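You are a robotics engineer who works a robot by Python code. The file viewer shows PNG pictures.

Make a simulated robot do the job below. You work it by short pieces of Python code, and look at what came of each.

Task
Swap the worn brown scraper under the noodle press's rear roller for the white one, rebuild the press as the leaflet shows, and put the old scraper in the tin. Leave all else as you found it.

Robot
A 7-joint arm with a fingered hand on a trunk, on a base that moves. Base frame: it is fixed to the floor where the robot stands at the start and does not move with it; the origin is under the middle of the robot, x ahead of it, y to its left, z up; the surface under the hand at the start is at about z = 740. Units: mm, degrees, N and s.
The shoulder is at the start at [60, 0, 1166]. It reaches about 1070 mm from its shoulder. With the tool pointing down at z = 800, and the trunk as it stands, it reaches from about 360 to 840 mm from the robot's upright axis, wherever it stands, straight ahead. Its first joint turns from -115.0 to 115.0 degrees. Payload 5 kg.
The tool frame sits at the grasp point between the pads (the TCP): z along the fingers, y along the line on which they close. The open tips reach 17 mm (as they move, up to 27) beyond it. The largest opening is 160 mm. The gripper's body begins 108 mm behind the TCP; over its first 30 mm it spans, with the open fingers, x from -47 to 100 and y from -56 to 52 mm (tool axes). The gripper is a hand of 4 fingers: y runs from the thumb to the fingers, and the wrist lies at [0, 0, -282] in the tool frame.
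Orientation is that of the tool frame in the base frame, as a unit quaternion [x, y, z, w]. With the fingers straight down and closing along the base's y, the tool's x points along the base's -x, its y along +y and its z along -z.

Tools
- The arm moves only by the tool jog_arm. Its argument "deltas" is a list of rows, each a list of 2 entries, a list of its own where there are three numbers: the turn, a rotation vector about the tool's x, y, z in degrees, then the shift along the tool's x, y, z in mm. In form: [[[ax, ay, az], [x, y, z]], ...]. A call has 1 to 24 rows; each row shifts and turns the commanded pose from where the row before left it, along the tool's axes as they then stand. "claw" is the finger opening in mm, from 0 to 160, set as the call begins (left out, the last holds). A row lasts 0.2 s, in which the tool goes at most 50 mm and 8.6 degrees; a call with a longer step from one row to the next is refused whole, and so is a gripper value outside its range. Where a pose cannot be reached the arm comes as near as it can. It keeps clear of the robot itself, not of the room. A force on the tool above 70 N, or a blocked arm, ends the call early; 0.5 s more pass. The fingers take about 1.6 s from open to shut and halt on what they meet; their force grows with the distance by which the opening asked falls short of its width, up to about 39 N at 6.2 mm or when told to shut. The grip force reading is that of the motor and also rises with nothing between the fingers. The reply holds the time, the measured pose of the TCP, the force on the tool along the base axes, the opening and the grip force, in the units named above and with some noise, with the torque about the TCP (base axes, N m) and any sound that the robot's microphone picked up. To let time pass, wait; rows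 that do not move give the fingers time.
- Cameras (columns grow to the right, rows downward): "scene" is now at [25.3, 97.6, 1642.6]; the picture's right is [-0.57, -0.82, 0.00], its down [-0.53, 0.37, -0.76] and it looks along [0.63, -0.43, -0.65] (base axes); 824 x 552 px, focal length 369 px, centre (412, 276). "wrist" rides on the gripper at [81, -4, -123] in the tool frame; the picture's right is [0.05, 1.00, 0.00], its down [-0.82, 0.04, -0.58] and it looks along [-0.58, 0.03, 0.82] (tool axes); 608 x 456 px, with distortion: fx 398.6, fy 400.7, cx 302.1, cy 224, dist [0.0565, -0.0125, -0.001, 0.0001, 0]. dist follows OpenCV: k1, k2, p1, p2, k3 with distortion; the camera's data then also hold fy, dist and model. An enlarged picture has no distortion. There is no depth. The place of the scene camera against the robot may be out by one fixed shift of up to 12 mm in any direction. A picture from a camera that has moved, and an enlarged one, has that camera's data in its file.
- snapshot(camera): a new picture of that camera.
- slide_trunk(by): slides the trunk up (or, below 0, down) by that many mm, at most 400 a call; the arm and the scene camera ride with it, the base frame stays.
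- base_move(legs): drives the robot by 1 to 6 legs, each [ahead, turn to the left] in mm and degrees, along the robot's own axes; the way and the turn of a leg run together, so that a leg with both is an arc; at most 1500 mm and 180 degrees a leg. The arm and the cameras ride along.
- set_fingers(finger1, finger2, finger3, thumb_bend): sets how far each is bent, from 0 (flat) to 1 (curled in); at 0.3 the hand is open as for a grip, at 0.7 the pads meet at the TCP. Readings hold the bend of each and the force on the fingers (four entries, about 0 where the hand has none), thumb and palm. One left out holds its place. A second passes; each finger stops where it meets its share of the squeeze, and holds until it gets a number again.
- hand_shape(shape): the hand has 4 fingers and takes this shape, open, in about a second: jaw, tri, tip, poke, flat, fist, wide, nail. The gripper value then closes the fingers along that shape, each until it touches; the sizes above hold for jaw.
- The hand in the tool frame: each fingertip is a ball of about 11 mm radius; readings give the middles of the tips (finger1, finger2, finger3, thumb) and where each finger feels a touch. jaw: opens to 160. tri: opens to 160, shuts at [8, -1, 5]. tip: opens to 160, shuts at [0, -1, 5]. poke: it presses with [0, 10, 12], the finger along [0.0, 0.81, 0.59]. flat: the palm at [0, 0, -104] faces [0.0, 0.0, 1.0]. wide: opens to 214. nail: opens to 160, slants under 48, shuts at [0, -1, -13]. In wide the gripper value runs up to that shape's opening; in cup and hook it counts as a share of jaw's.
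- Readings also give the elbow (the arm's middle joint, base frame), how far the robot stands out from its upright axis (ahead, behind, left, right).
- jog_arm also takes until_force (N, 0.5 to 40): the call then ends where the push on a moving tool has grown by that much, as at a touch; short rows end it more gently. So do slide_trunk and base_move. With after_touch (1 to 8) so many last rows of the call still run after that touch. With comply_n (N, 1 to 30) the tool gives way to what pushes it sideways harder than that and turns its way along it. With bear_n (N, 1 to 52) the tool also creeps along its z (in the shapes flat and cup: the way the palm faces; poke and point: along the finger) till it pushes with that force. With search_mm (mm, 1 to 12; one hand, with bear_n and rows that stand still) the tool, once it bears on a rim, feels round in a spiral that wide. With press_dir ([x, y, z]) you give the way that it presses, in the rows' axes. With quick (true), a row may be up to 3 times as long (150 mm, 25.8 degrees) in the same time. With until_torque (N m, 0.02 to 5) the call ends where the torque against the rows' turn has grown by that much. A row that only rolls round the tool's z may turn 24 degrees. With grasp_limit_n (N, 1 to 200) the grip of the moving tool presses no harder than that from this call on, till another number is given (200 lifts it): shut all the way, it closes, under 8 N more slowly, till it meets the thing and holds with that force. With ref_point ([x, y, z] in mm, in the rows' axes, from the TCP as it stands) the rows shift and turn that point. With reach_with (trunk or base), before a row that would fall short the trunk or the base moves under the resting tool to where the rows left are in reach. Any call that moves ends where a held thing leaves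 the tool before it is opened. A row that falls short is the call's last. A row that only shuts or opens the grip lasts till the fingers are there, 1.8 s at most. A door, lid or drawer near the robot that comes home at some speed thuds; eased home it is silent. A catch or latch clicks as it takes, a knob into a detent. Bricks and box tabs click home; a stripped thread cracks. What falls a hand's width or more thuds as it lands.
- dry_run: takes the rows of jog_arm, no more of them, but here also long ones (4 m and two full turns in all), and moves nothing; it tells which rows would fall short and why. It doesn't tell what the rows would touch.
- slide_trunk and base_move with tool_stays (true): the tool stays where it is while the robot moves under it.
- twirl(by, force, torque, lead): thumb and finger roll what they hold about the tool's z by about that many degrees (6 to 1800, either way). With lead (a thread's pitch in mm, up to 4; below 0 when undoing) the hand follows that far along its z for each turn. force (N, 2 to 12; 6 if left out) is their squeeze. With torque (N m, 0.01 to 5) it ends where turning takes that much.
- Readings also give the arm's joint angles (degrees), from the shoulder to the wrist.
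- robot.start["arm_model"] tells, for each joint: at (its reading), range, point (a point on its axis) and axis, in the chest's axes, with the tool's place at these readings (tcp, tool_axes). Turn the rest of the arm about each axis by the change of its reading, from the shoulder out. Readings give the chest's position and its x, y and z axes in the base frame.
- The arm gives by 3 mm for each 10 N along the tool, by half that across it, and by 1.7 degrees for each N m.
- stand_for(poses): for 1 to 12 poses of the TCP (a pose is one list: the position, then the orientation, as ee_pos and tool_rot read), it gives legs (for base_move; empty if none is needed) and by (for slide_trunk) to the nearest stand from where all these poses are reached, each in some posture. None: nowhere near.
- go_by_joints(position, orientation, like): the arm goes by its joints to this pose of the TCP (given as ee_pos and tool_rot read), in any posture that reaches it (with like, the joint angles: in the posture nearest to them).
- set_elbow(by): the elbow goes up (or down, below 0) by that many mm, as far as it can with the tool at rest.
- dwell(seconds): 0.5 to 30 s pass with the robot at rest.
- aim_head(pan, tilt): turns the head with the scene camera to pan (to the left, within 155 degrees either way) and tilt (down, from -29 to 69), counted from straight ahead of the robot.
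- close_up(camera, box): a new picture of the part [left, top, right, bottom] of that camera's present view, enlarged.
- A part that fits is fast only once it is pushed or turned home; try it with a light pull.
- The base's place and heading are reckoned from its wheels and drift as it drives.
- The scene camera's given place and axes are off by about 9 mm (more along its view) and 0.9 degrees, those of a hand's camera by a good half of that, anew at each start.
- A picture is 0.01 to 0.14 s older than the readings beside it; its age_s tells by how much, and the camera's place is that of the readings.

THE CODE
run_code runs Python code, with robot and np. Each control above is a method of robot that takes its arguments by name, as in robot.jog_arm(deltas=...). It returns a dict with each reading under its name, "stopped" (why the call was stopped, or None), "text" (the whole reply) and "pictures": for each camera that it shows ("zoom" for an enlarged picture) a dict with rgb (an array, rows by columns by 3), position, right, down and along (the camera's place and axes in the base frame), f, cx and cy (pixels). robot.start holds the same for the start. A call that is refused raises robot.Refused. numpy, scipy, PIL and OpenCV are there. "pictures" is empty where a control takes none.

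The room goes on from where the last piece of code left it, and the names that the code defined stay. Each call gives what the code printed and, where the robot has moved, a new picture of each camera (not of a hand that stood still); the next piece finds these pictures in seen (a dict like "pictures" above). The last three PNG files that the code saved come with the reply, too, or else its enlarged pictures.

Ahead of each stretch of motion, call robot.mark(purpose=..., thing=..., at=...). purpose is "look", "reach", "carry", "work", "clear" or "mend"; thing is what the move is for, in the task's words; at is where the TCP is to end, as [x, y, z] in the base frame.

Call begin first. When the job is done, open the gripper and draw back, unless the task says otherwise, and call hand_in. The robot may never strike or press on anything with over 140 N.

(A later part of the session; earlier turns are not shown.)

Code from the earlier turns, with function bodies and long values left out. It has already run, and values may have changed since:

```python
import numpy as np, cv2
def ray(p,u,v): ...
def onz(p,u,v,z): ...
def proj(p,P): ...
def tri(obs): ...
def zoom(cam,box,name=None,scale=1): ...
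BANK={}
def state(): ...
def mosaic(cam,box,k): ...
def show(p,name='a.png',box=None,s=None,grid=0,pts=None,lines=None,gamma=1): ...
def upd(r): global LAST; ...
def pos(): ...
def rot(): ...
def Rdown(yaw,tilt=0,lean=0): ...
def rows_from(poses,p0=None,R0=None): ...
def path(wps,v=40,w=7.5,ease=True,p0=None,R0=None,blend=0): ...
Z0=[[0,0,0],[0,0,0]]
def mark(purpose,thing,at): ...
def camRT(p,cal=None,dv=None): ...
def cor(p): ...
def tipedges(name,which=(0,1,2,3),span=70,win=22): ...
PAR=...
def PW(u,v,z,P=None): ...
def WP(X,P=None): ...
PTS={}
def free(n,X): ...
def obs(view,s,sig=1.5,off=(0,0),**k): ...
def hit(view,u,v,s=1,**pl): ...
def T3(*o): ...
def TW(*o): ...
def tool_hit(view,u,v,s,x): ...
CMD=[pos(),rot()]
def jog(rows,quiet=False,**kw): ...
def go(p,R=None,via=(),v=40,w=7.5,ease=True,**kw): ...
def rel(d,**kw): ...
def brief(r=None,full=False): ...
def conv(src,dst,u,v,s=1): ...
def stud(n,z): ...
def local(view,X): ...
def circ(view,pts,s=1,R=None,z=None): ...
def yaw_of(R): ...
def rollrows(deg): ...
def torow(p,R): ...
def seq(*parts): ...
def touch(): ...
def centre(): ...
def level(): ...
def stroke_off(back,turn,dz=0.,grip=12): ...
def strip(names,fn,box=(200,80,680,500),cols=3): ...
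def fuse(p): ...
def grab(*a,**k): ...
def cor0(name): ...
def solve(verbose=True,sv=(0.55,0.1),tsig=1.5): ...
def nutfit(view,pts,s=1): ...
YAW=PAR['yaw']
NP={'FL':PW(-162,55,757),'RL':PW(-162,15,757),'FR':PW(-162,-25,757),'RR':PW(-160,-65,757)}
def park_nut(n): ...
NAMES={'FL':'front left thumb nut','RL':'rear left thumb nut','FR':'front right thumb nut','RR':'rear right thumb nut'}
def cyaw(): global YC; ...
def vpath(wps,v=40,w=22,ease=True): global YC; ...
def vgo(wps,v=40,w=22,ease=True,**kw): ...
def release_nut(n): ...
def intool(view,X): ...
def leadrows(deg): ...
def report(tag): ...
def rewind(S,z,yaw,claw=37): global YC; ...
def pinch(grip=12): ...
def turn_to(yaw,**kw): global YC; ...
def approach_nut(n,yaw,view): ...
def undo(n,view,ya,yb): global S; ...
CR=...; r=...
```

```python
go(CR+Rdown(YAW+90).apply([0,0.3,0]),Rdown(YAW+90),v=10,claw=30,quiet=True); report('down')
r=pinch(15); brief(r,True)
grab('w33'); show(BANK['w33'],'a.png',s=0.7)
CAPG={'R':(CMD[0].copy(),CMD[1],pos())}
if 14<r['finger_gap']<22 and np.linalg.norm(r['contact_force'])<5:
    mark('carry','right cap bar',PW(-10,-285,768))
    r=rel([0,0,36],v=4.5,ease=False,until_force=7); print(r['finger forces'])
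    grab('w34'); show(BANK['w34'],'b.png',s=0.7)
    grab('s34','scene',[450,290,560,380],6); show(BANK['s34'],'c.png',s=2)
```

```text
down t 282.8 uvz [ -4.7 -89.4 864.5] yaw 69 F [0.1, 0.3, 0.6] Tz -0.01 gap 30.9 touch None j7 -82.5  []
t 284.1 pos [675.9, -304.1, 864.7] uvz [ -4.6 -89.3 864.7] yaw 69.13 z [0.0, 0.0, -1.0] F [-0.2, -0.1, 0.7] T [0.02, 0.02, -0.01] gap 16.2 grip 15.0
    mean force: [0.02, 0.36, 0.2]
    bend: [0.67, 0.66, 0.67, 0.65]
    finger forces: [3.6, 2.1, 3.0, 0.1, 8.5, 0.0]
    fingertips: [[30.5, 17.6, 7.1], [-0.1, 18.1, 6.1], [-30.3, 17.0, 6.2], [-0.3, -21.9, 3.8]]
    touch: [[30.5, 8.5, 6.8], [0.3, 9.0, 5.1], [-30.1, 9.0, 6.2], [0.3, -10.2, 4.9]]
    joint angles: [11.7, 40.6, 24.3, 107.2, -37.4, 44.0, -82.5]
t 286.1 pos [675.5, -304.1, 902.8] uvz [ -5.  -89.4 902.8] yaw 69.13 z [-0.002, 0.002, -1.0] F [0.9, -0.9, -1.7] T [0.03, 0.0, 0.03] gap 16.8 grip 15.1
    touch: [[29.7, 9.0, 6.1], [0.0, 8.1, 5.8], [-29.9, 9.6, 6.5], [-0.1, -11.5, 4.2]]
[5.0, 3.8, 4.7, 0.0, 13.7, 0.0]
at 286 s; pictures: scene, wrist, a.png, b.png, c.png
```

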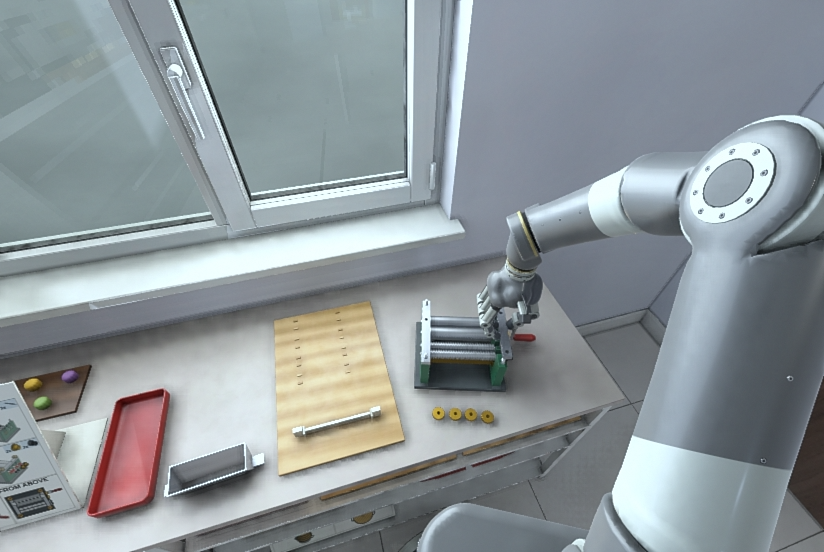

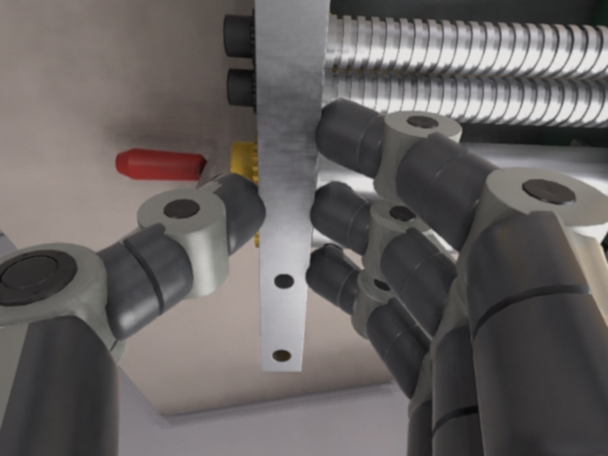

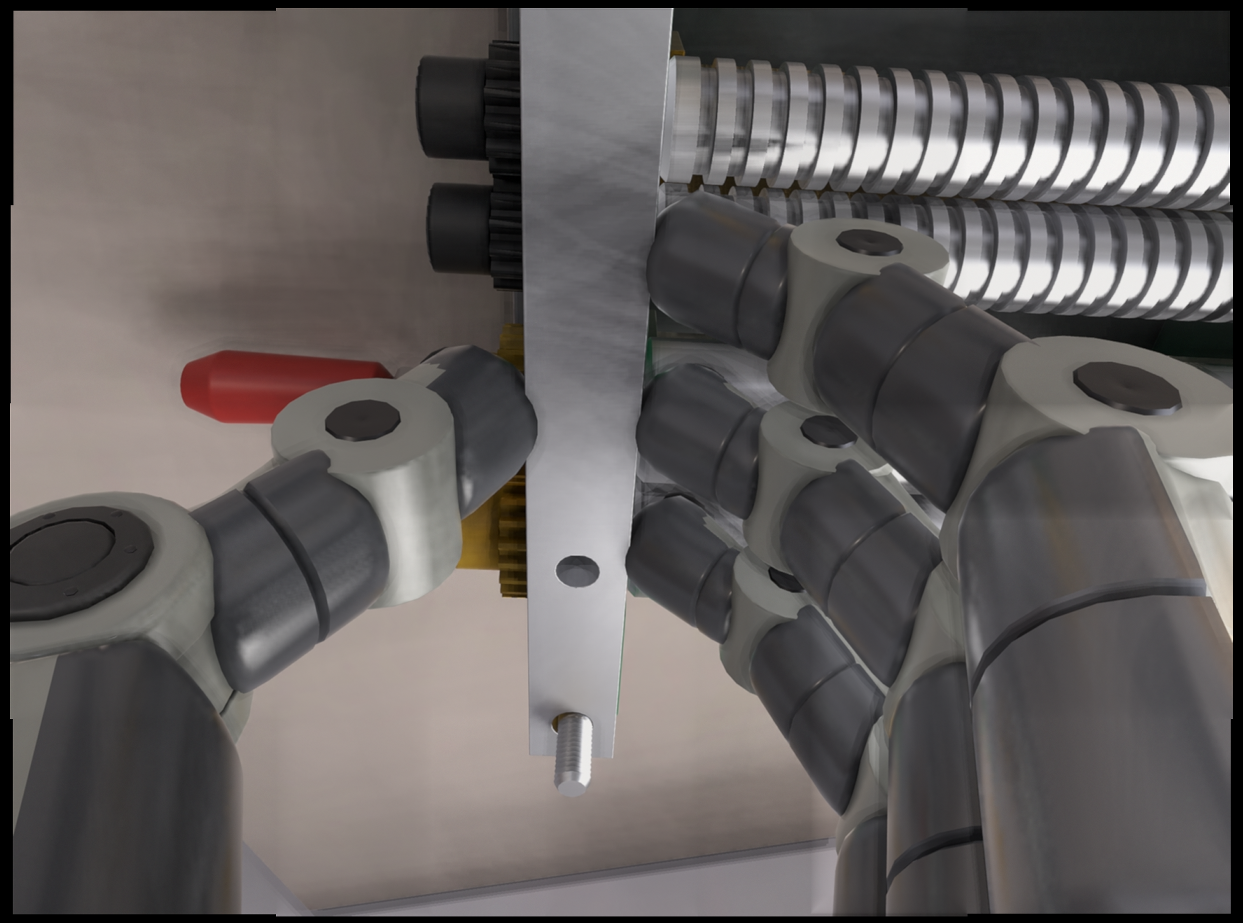

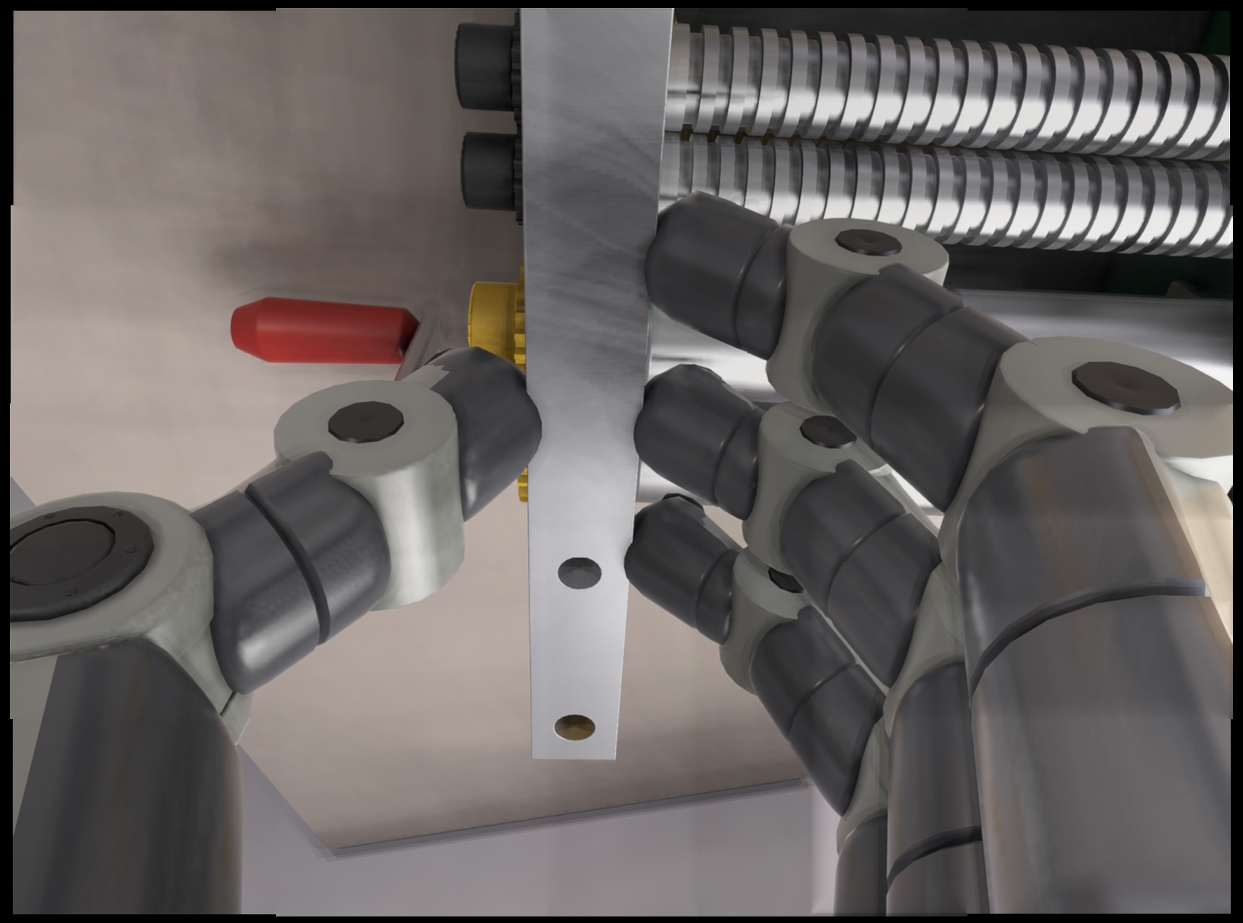

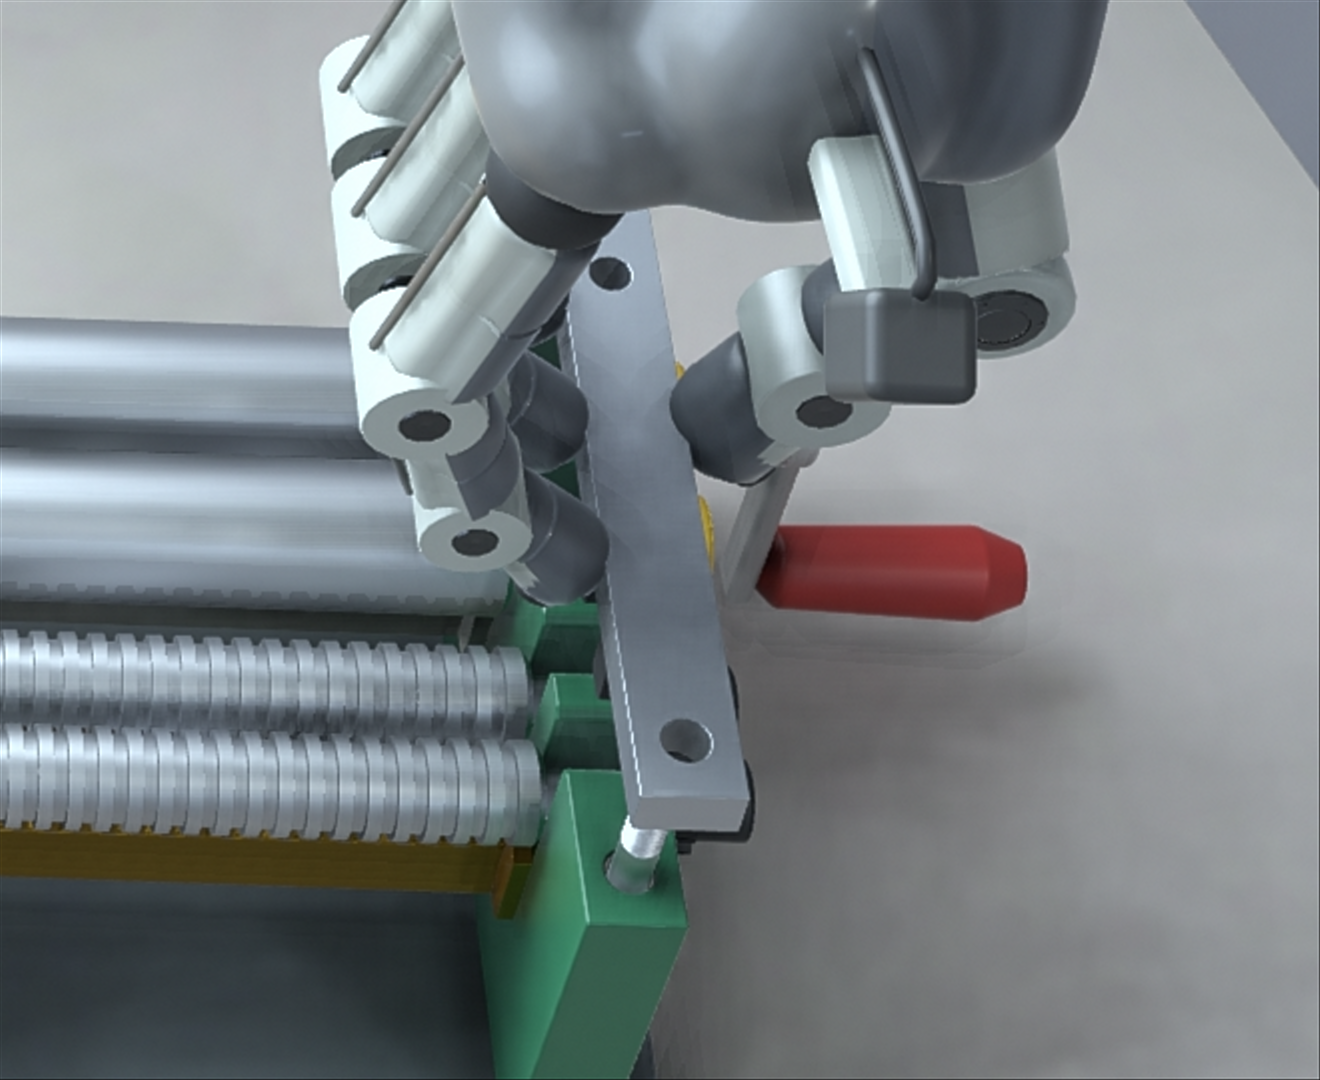

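```python
RCAP=Rdown(YAW+90)
P=PW(-5,-285,769)
go(P+[0,0,6],RCAP,via=[(PW(-5,-120,908),RCAP),(PW(-5,-260,880),RCAP),(P+[0,0,45],RCAP)],v=38,quiet=True)
r=rel([0,0,-11],v=2,ease=False,until_force=3)
grab('w35'); show(BANK['w35'],'a.png',s=0.6)
if r['stopped']:
    CAPP={'R':((CMD[0]+pos())/2,CMD[1])}
    mark('clear','right cap bar',CMD[0]+[0,0,120])
    jog([Z0],claw=34,quiet=True)
    grab('w36'); show(BANK['w36'],'b.png',s=0.6)
```

```text
t 289.8 pos [607.0, -488.0, 770.3] uvz [  -3.3 -285.6  770.3] yaw 69.13 z [0.003, -0.007, -1.0] F [-0.9, 0.1, -0.9] T [0.04, 0.06, -0.01] gap 16.8 grip 15.2
    touch: [[30.1, 8.9, 6.3], [-0.2, 8.1, 6.3], [-30.5, 9.4, 6.1], [-0.4, -10.7, 4.3]]
    stopped in row 5: the force on the tool changed by as much as was asked; the commanded pose now lies on the row's line, as far along as the tool got
at 291 s; pictures: scene, wrist, a.png, b.png
```

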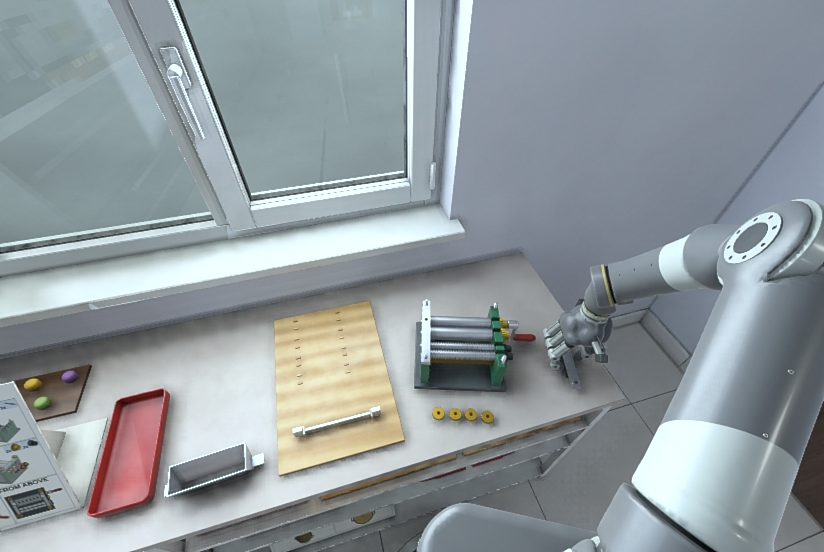

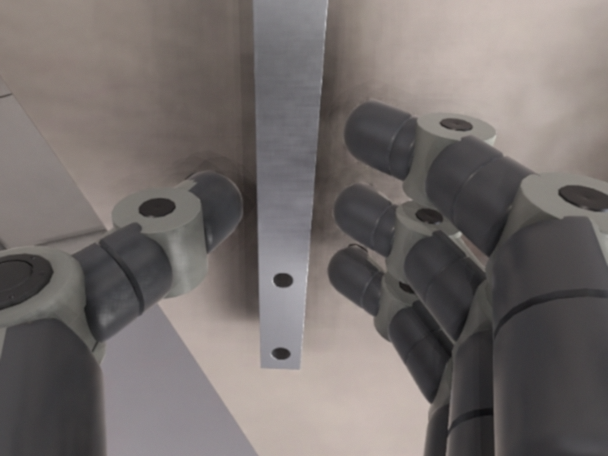

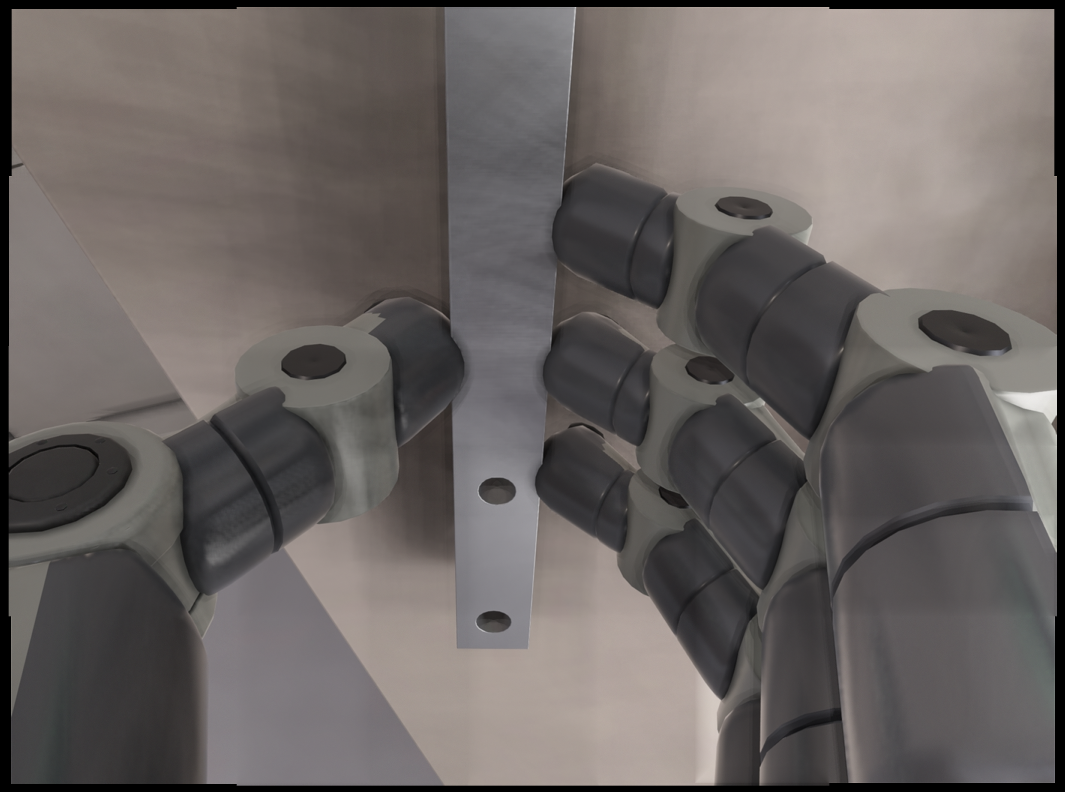

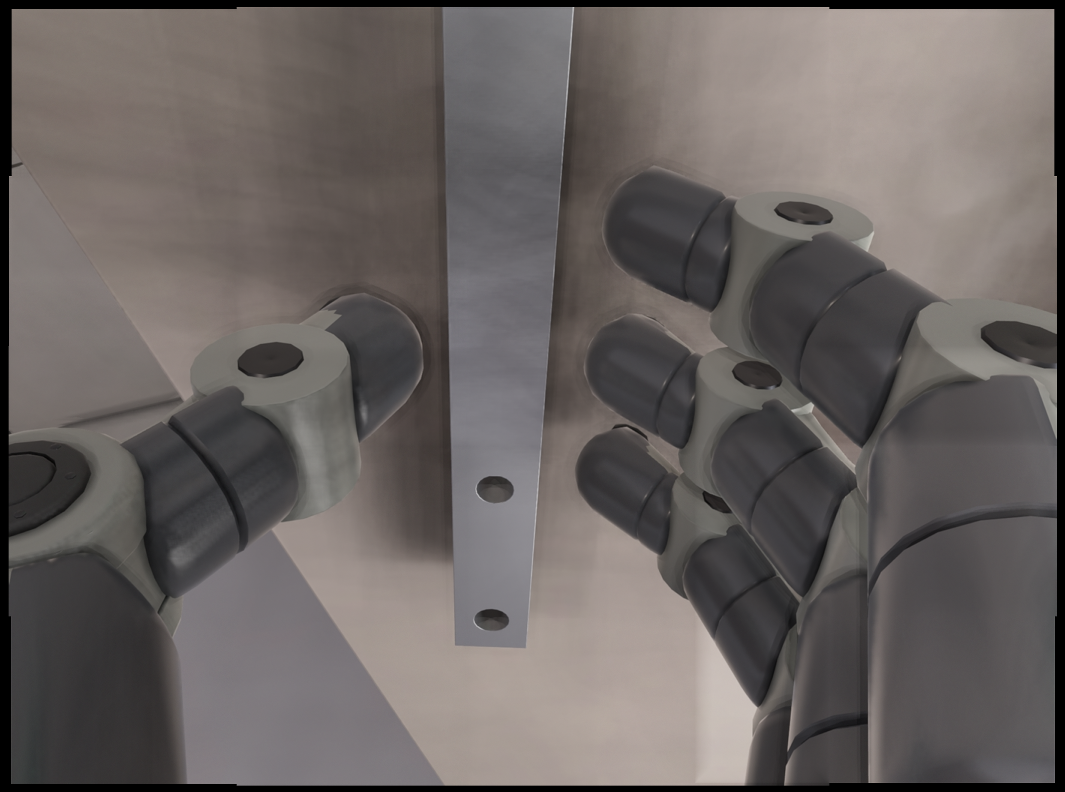

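```python
CL=PW(-4,PAR['sv']+0.8,865)
mark('reach','left cap bar',CL)
go(CL+[0,0,22],RCAP,via=[(CMD[0]+[0,0,50],RCAP),(PW(-5,-220,895),RCAP),(PW(-5,-80,925),RCAP),(PW(-4,70,912),RCAP)],v=42,quiet=True); report('above')
grab('w37'); show(BANK['w37'],'a.png',s=0.8,pts=proj(cor('w37'),[PTS[k](PAR) for k in ('sFL','sRL','oL','ciRL','coRL')]))
o=hit('w37',*proj(cor('w37'),PTS['oL'](PAR))[0],z=PAR['zc']); print(intool('w37',PTS['oL'](PAR)))
```

```text
above t 294.1 uvz [ -5.3  91.  886.2] yaw 69 F [-0.7, 0.1, 0.6] Tz 0.0 gap 33.4 touch None j7 -66.2  []
[-35.49  -0.52  23.5 ]
at 294 s; pictures: scene, wrist, a.png
```

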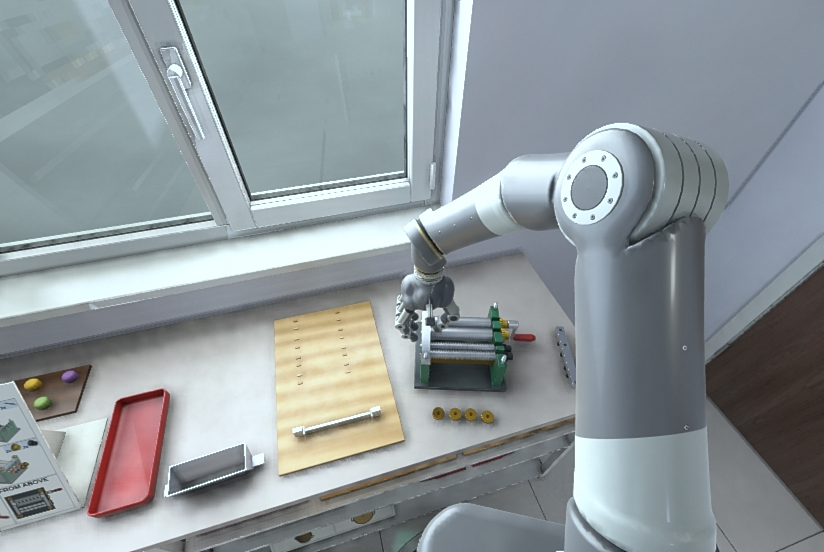

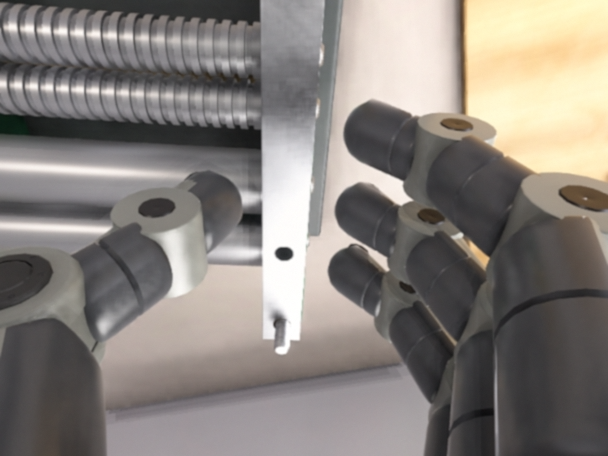

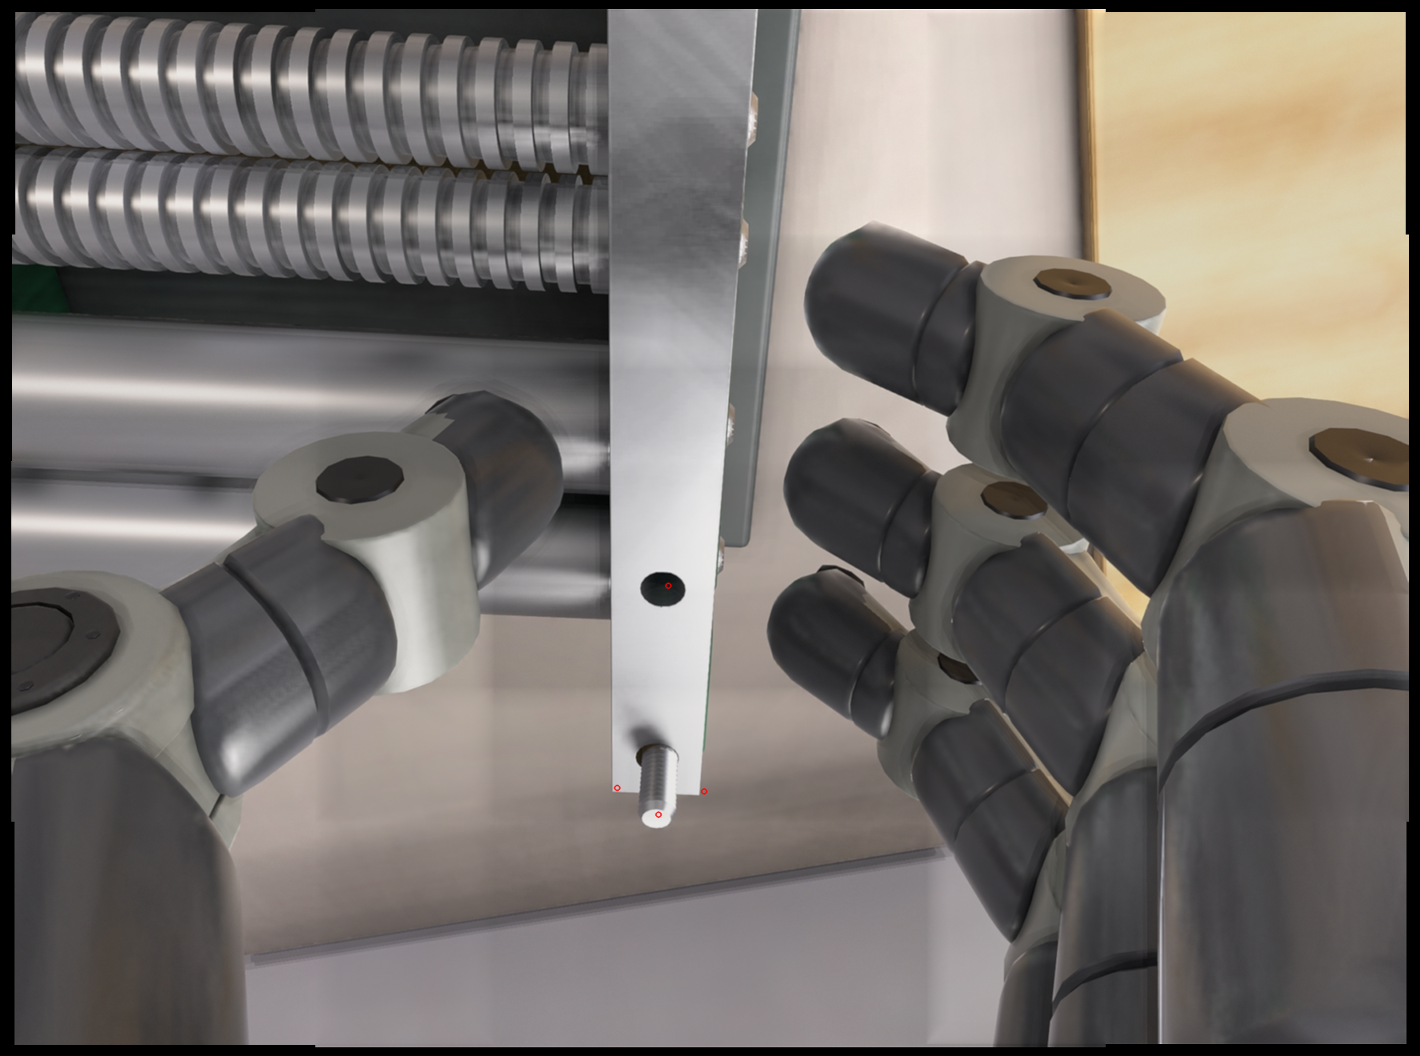

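```python
obs('w37',.8,sRL=(656,819)); obs('w32',.8,sRR=(657,799))
go(CL+RCAP.apply([0,-0.6,0]),RCAP,v=10,claw=30,quiet=True); report('down')
r=pinch(15); brief(r,True)
grab('w38'); show(BANK['w38'],'a.png',s=0.6)
CAPG['L']=(CMD[0].copy(),CMD[1],pos())
if 14<r['finger_gap']<22 and np.linalg.norm(r['contact_force'])<5:
    P=np.array([760,345,769.]); mark('carry','left cap bar',P)
    r=rel([0,0,36],v=4.5,ease=False,until_force=7)
    if not r['stopped']:
        grab('w39'); 
        R2=Rdown(88)
        go(P+[0,0,6],R2,via=[(CMD[0]+[5,30,6],RCAP),([755,290,860],R2),(P+[0,0,40],R2)],v=42,quiet=True)
        r=rel([0,0,-11],v=2,ease=False,until_force=3)
        if r['stopped']:
            CAPP['L']=((CMD[0]+pos())/2,CMD[1])
            mark('clear','left cap bar',CMD[0]+[0,0,120])
            jog([Z0],claw=34,quiet=True)
            grab('w40'); show(BANK['w40'],'b.png',s=0.6)
            grab('s40','scene',[400,280,560,400],6); show(BANK['s40'],'c.png',s=1.5)
```

```text
down t 295.3 uvz [ -3.8  91.5 864.9] yaw 69 F [-0.4, -0.8, 0.6] Tz -0.01 gap 31.2 touch None j7 -65.0  []
t 296.9 pos [741.1, -135.7, 864.8] uvz [ -3.9  91.3 864.8] yaw 69.02 z [-0.002, 0.0, -1.0] F [0.1, -0.2, -0.3] T [0.01, 0.03, -0.04] gap 17.6 grip 15.0
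    mean force: [-0.07, 0.1, 0.01]
    bend: [0.67, 0.66, 0.66, 0.65]
    finger forces: [5.2, 4.4, 4.0, 0.0, 13.6, 0.0]
    fingertips: [[30.3, 18.1, 6.1], [0.4, 19.1, 5.5], [-30.5, 17.9, 5.6], [0.1, -19.6, 3.2]]
    touch: [[30.5, 9.1, 5.9], [-0.2, 9.8, 6.1], [-30.4, 10.4, 5.2], [-0.3, -10.4, 4.5]]
    joint angles: [-7.7, 43.3, 24.7, 102.2, -38.5, 47.0, -64.9]
t 299.2 pos [740.8, -136.8, 901.6] uvz [ -3.7  90.2 901.6] yaw 69.02 z [0.0, 0.0, -1.0] F [0.0, 0.0, -1.1] T [0.0, -0.02, 0.0] gap 17.5 grip 15.2
    touch: [[29.9, 9.8, 6.0], [-0.2, 10.3, 6.5], [-30.6, 10.2, 5.8], [-0.4, -9.5, 3.6]]
t 304.1 pos [761.0, 346.2, 770.2] uvz [-157.4  548.5  770.2] yaw 87.94 z [0.002, 0.004, -1.0] F [0.3, -1.1, -0.7] T [0.01, 0.07, -0.01] gap 17.6 grip 15.3
    touch: [[30.3, 8.9, 6.1], [-0.4, 9.1, 6.1], [-29.4, 10.1, 5.7], [0.2, -9.6, 3.2]]
    stopped in row 6: the force on the tool changed by as much as was asked; the commanded pose now lies on the row's line, as far along as the tool got
at 305 s; pictures: scene, wrist, a.png, b.png, c.png
```

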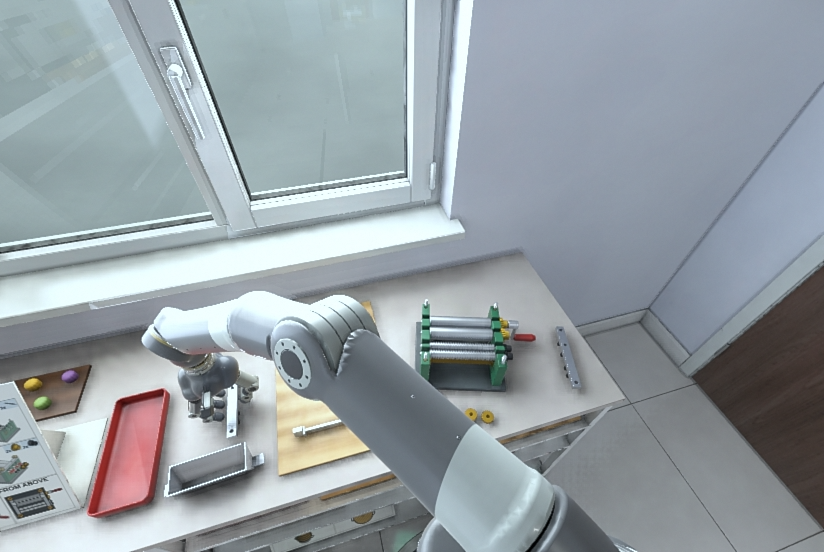

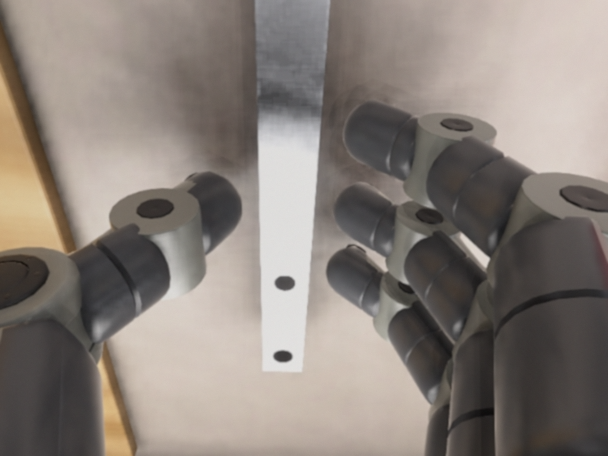

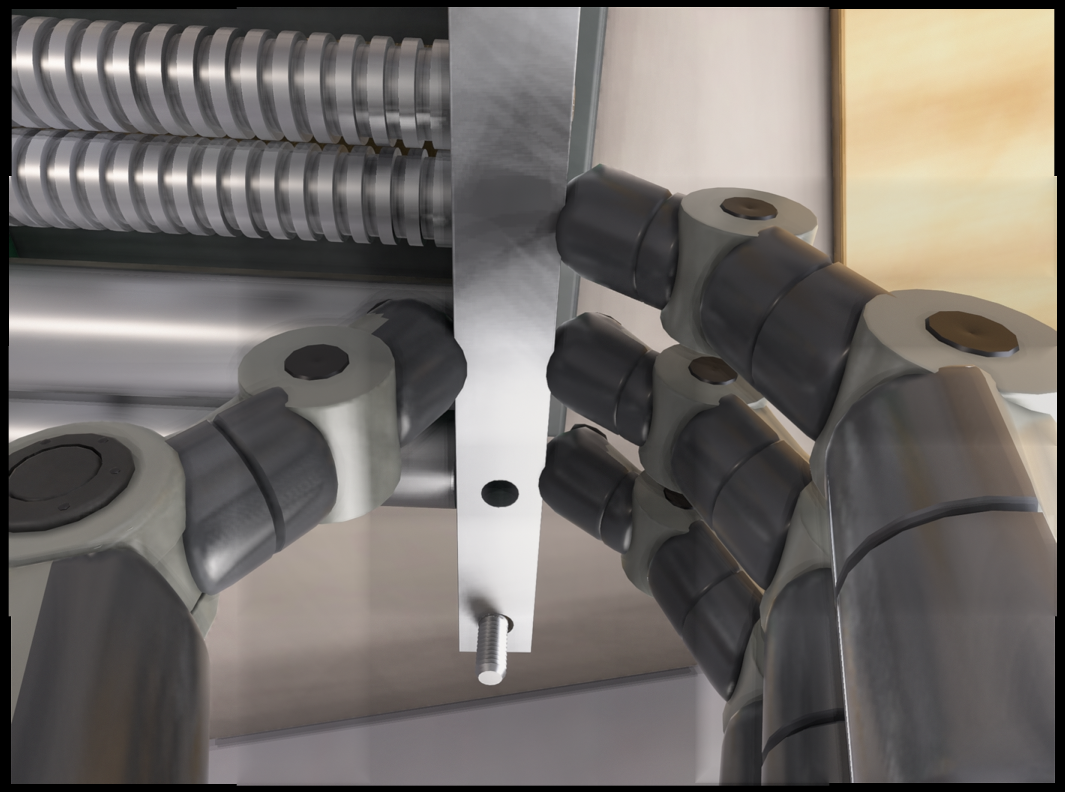

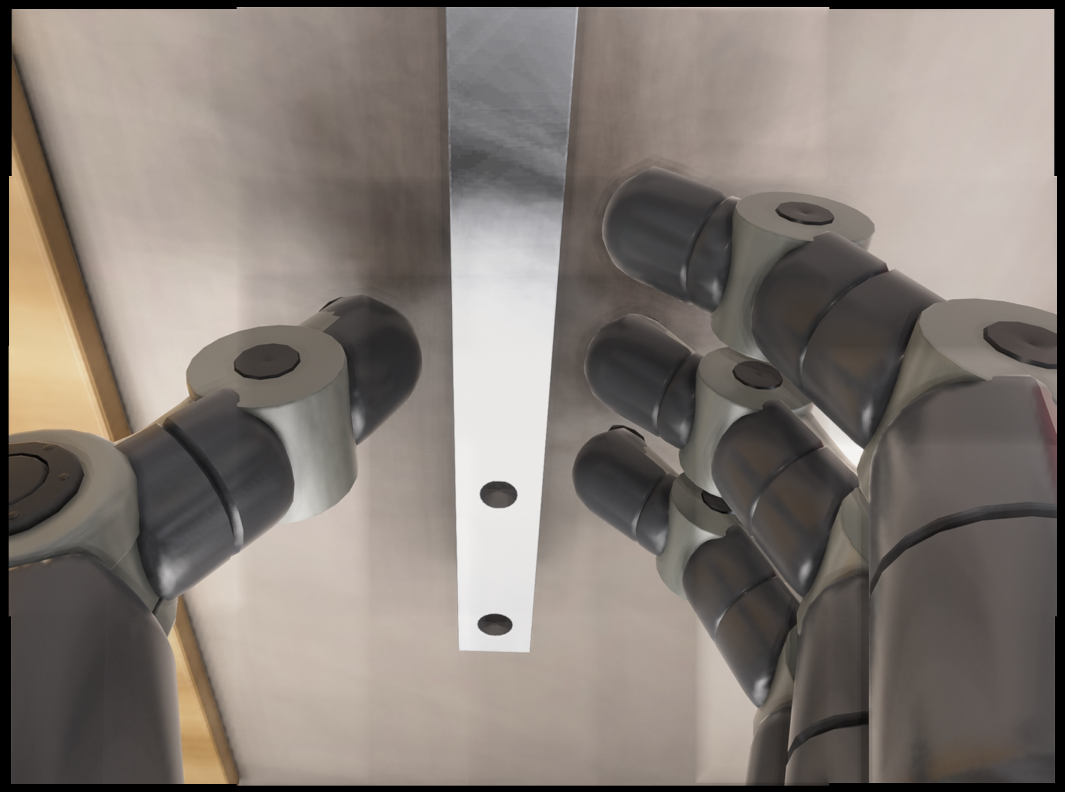

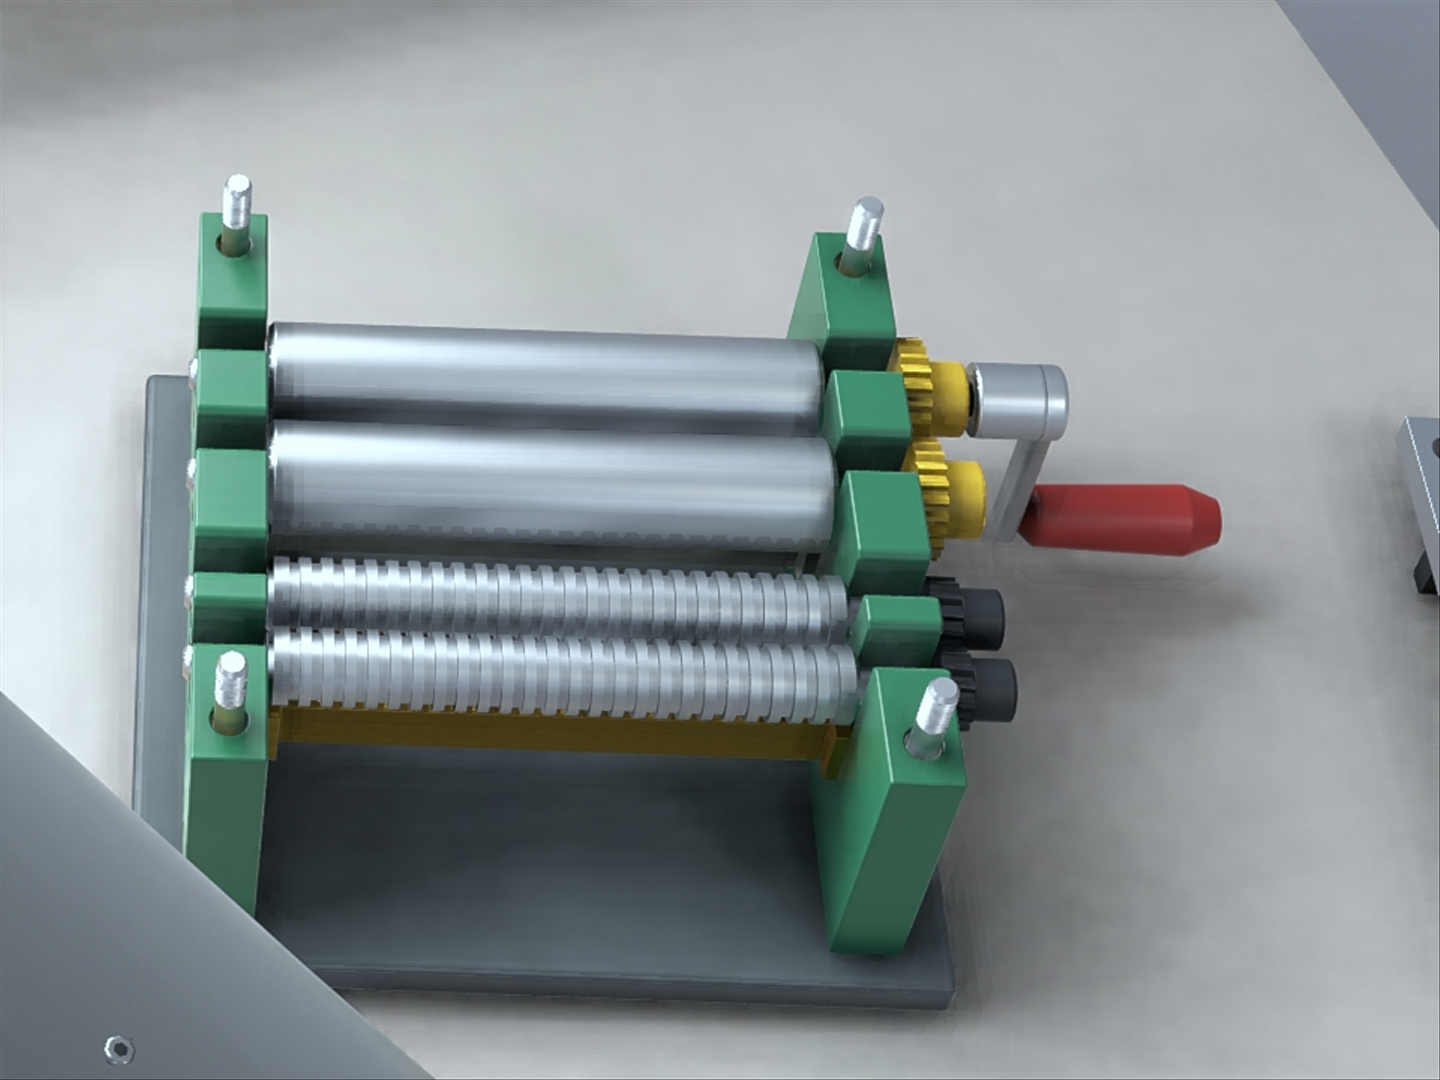

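```python
solve(False); YAW=PAR['yaw']
def tangent(view,u,v,s,u0,z0):
    o,d=ray(cor(view),u/s,v/s); o2=WP(o); d2=WP(o+d)-o2; a=np.array([d2[0],d2[2]]); a/=np.linalg.norm(a); w=np.array([u0-o2[0],z0-o2[2]]); return round(float(a[0]*w[1]-a[1]*w[0]),2)
print('shafts',[hit('w9z',a,b,.8,b=PAR['sv']+12).round(1) for a,b in [(414,434),(557,461),(810,508),(1019,547)]])
print('slots',[hit('w9z',a,b,.8,b=PAR['sv']+10).round(1) for a,b in [(751,376),(817,388),(941,412),(1006,424)]])
print('rear',[tangent('w22',a,b,.8,47.4,829.3) for a,b in [(766,50),(761,220),(945,50),(926,220)]],'front',[tangent('w22',a,b,.8,13.3,829.3) for a,b in [(955,50),(938,220),(1145,50),(1111,220)]])
print('s40 rear back',[tangent('s40',a,b,1.5,47.4,829.3) for a,b in [(300,323),(790,338)]],'front',[tangent('s40',a,b,1.5,13.3,829.3) for a,b in [(300,421),(790,435),(790,549)]])
print('gear',[tangent('w32',a,b,.8,47.4,829.3) for a,b in [(600,609)]],[tangent('w32',a,b,.8,13.3,829.3) for a,b in [(600,321)]],hit('w32',580,400,.8,z=847),hit('w32',523,400,.8,z=839))
print('roller ends',hit('w32',737,420,.8,z=845),hit('s40',272,360,1.5,z=845),hit('s40',822,365,1.5,z=842))
for v,s,pts in (('w33',.7,[(828,431,12),(1127,387,42.5),(363,420,13),(62,555,15)]),('w37',.8,[(1014,500,12),(1375,458,42.5),(360,480,13),(25,640,15)])):
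    print(v,BANK[v]['tips'][[1,3]].tolist(),[tool_hit(v,a,b,s,x).round(1).tolist() for a,b,x in pts])
ch={'r':[(527,489),(519,444),(509,386),(502,344),(491,284),(483,236),(473,176),(465,131)],'l':[(242,557),(238,509),(233,450),(230,405),(225,342),(221,292),(217,231),(213,184)]}
print('chocks',[[onz(cor('s2b'),u,v,751)[:2].round(1).tolist() for u,v in ch[k]] for k in 'rl'])
print('tri',[TW(('s2b',1,*a),('w22',.8,*b)) for a,b in zip(ch['r'][1:],[(990,725),(917,740),(862,750),(782,767),(719,780),(638,795),(577,808)])])
print('board',TW(('s2b',1,659,66),('w22',.8,440,648)),TW(('s2b',1,870,897),('w9',.8,152,236)))
```

```text
cost 53.4 CAL {'wrist': array([ 5.52, -1.44,  2.78,  0.19, -0.18, -0.21]), 'scene': array([-4.24,  0.85, 12.19,  0.55,  0.53,  0.18])} sd [0.35 0.34 0.56 0.07 0.09 0.1 ]
{'x0': 712.1, 'y0': -222.4, 'yaw': -20.9, 'su': 78.1, 'sv': 90.1, 'zs': 879.1, 'hu0': 1.2, 'hu1': 59.0, 'hv': 73.6, 'hv0': -0.2, 'zh': 908.6, 'zb': 757.3, 'zt': 740.2, 'tcx': 1026.8, 'tcy': -607.0, 'tnx': 468.7, 'tny': -573.5, 'zc': 863.0, 'uh': 30.1, 'cu': 89.9, 'cv': 9.9, 'zp': 851.0, 'rt': 12.2, 'rf': 10.4}
shafts [array([-48.8, 102.1, 829.8]), array([-27. , 102.1, 829.9]), array([ 12.8, 102.1, 829.9]), array([ 46.7, 102.1, 829.9])]
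slots [array([  7.6, 100.1, 794.6]), array([ 19.2, 100.1, 794.3]), array([ 41.4, 100.1, 794.3]), array([ 53.2, 100.1, 794.1])]
rear [-15.71, -15.2, 15.73, 16.71] front [-15.76, -14.16, 16.25, 17.79]
s40 rear back [-15.29, -15.59] front [-14.99, -15.65, 16.22]
gear [-16.69] [18.19] [   2.11 -108.12  847.  ] [   7.04 -120.56  839.  ]
roller ends [  5.87 -77.7  845.  ] [ 41.38  79.26 845.  ] [ 48.17 -78.74 842.  ]
w33 [[-0.1, 18.1, 6.1], [-0.3, -21.9, 3.8]] [[12.0, 36.8, -12.7], [42.5, 52.4, -49.7], [13.0, -32.8, -17.2], [15.0, -57.6, -50.2]]
w37 [[-0.2, 28.0, 6.5], [-0.4, -30.5, 3.8]] [[12.0, 46.2, -12.6], [42.5, 59.5, -50.6], [13.0, -39.6, -16.7], [15.0, -61.5, -50.5]]
chocks [[[756.2, 69.0], [778.6, 67.7], [808.4, 65.9], [830.7, 64.5], [863.9, 62.8], [891.5, 61.0], [927.2, 58.7], [955.2, 57.1]], [[763.6, 189.1], [786.5, 187.9], [815.6, 186.4], [838.4, 184.8], [871.8, 183.0], [899.4, 181.4], [934.2, 179.1], [962.3, 177.6]]]
tri [(array([777.6,  67.6, 752.2]), [0.2, 0.2]), (array([807. ,  65.8, 752.7]), [0.3, 0.3]), (array([829.4,  64.4, 752.4]), [0.3, 0.3]), (array([862.9,  62.8, 752.4]), [0.1, 0.1]), (array([890. ,  61. , 752.9]), [0.1, 0.1]), (array([925.7,  58.7, 752.7]), [0.2, 0.2]), (array([953.3,  57.1, 753.1]), [0.2, 0.2])]
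board (array([964.5, -43. , 750.5]), [0.3, 0.3]) (array([548.3, -18.6, 748.6]), [0.1, 0.1])
at 305 s; pictures: none, as the robot has not moved
```

```python
UR,UF,ZR,RR_=47.3,13.3,829.3,16.0
def rollerpose(u0,v0,tilt,zt,yt=-0.8,dz=0):
    R=Rdown(YAW,tilt); return PW(u0,v0,ZR+dz)-R.apply([0,yt,zt]),R
def tips2d(u0,tilt,zt,gap,yt=-0.8):
    p,R=rollerpose(u0,0,tilt,zt,yt); out=[]
    for t in ([0,-gap/2-13.2,3.9],[0,gap/2+10.2,6.2]):
        q=WP(p+R.apply(t)); out.append((round(q[0],1),round(q[2],1),'d_rear %.1f'%np.hypot(q[0]-UR,q[2]-ZR),'d_front %.1f'%np.hypot(q[0]-UF,q[2]-ZR),'d_cut %.1f'%np.hypot(q[0]+26.7,q[2]-ZR),'ang %.0f'%np.degrees(np.arctan2(q[2]-ZR,abs(q[0]-u0)))))
    return out
for zt in (9,10.5,12):
    for gap in (46,31,26): print(zt,gap,tips2d(UR,40,zt,gap))
for tilt in (38,40,43):
    p,R=rollerpose(UR,-32,tilt,10.5)
    rows=rows_from([(CMD[0]+[0,0,130],CMD[1]),(PW(30,100,950),Rdown(YAW+20,25)),(p+[0,0,60],R),(p,R)],CMD[0],CMD[1])
    print(tilt,robot.dry_run(deltas=rows)['text'])
```

```text
9 46 [(np.float64(23.5), np.float64(856.0), 'd_rear 35.8', 'd_front 28.5', 'd_cut 56.8', 'ang 48'), (np.float64(75.1), np.float64(809.6), 'd_rear 34.1', 'd_front 64.9', 'd_cut 103.7', 'ang -35')]
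9 31 [(np.float64(29.2), np.float64(851.1), 'd_rear 28.4', 'd_front 27.0', 'd_cut 60.0', 'ang 50'), (np.float64(69.4), np.float64(814.4), 'd_rear 26.6', 'd_front 58.0', 'd_cut 97.2', 'ang -34')]
9 26 [(np.float64(31.1), np.float64(849.5), 'd_rear 25.9', 'd_front 27.0', 'd_cut 61.3', 'ang 51'), (np.float64(67.5), np.float64(816.0), 'd_rear 24.2', 'd_front 55.8', 'd_cut 95.1', 'ang -33')]
10.5 46 [(np.float64(24.4), np.float64(857.1), 'd_rear 36.0', 'd_front 30.0', 'd_cut 58.2', 'ang 51'), (np.float64(76.1), np.float64(810.7), 'd_rear 34.3', 'd_front 65.5', 'd_cut 104.5', 'ang -33')]
10.5 31 [(np.float64(30.2), np.float64(852.3), 'd_rear 28.7', 'd_front 28.5', 'd_cut 61.3', 'ang 53'), (np.float64(70.4), np.float64(815.6), 'd_rear 26.8', 'd_front 58.7', 'd_cut 98.0', 'ang -31')]
10.5 26 [(np.float64(32.1), np.float64(850.7), 'd_rear 26.2', 'd_front 28.5', 'd_cut 62.6', 'ang 55'), (np.float64(68.4), np.float64(817.2), 'd_rear 24.4', 'd_front 56.5', 'd_cut 95.9', 'ang -30')]
12 46 [(np.float64(25.4), np.float64(858.3), 'd_rear 36.3', 'd_front 31.4', 'd_cut 59.6', 'ang 53'), (np.float64(77.1), np.float64(811.9), 'd_rear 34.5', 'd_front 66.1', 'd_cut 105.2', 'ang -30')]
12 31 [(np.float64(31.1), np.float64(853.4), 'd_rear 29.1', 'd_front 30.0', 'd_cut 62.7', 'ang 56'), (np.float64(71.3), np.float64(816.7), 'd_rear 27.1', 'd_front 59.4', 'd_cut 98.8', 'ang -28')]
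12 26 [(np.float64(33.0), np.float64(851.8), 'd_rear 26.7', 'd_front 30.0', 'd_cut 63.9', 'ang 58'), (np.float64(69.4), np.float64(818.3), 'd_rear 24.7', 'd_front 57.2', 'd_cut 96.7', 'ang -26')]
38 every row is in reach
fingertips at the last pose, as now bent (base frame): [[779.0, -251.0, 816.0], [768.0, -279.0, 816.0], [758.0, -307.0, 816.0], [728.0, -263.0, 853.0]]
40 every row is in reach
fingertips at the last pose, as now bent (base frame): [[779.0, -250.0, 815.0], [768.0, -278.0, 815.0], [757.0, -306.0, 815.0], [729.0, -263.0, 853.0]]
43 every row is in reach
fingertips at the last pose, as now bent (base frame): [[778.0, -250.0, 814.0], [767.0, -278.0, 814.0], [757.0, -306.0, 814.0], [730.0, -264.0, 854.0]]
at 305 s; pictures: scene, wrist
```

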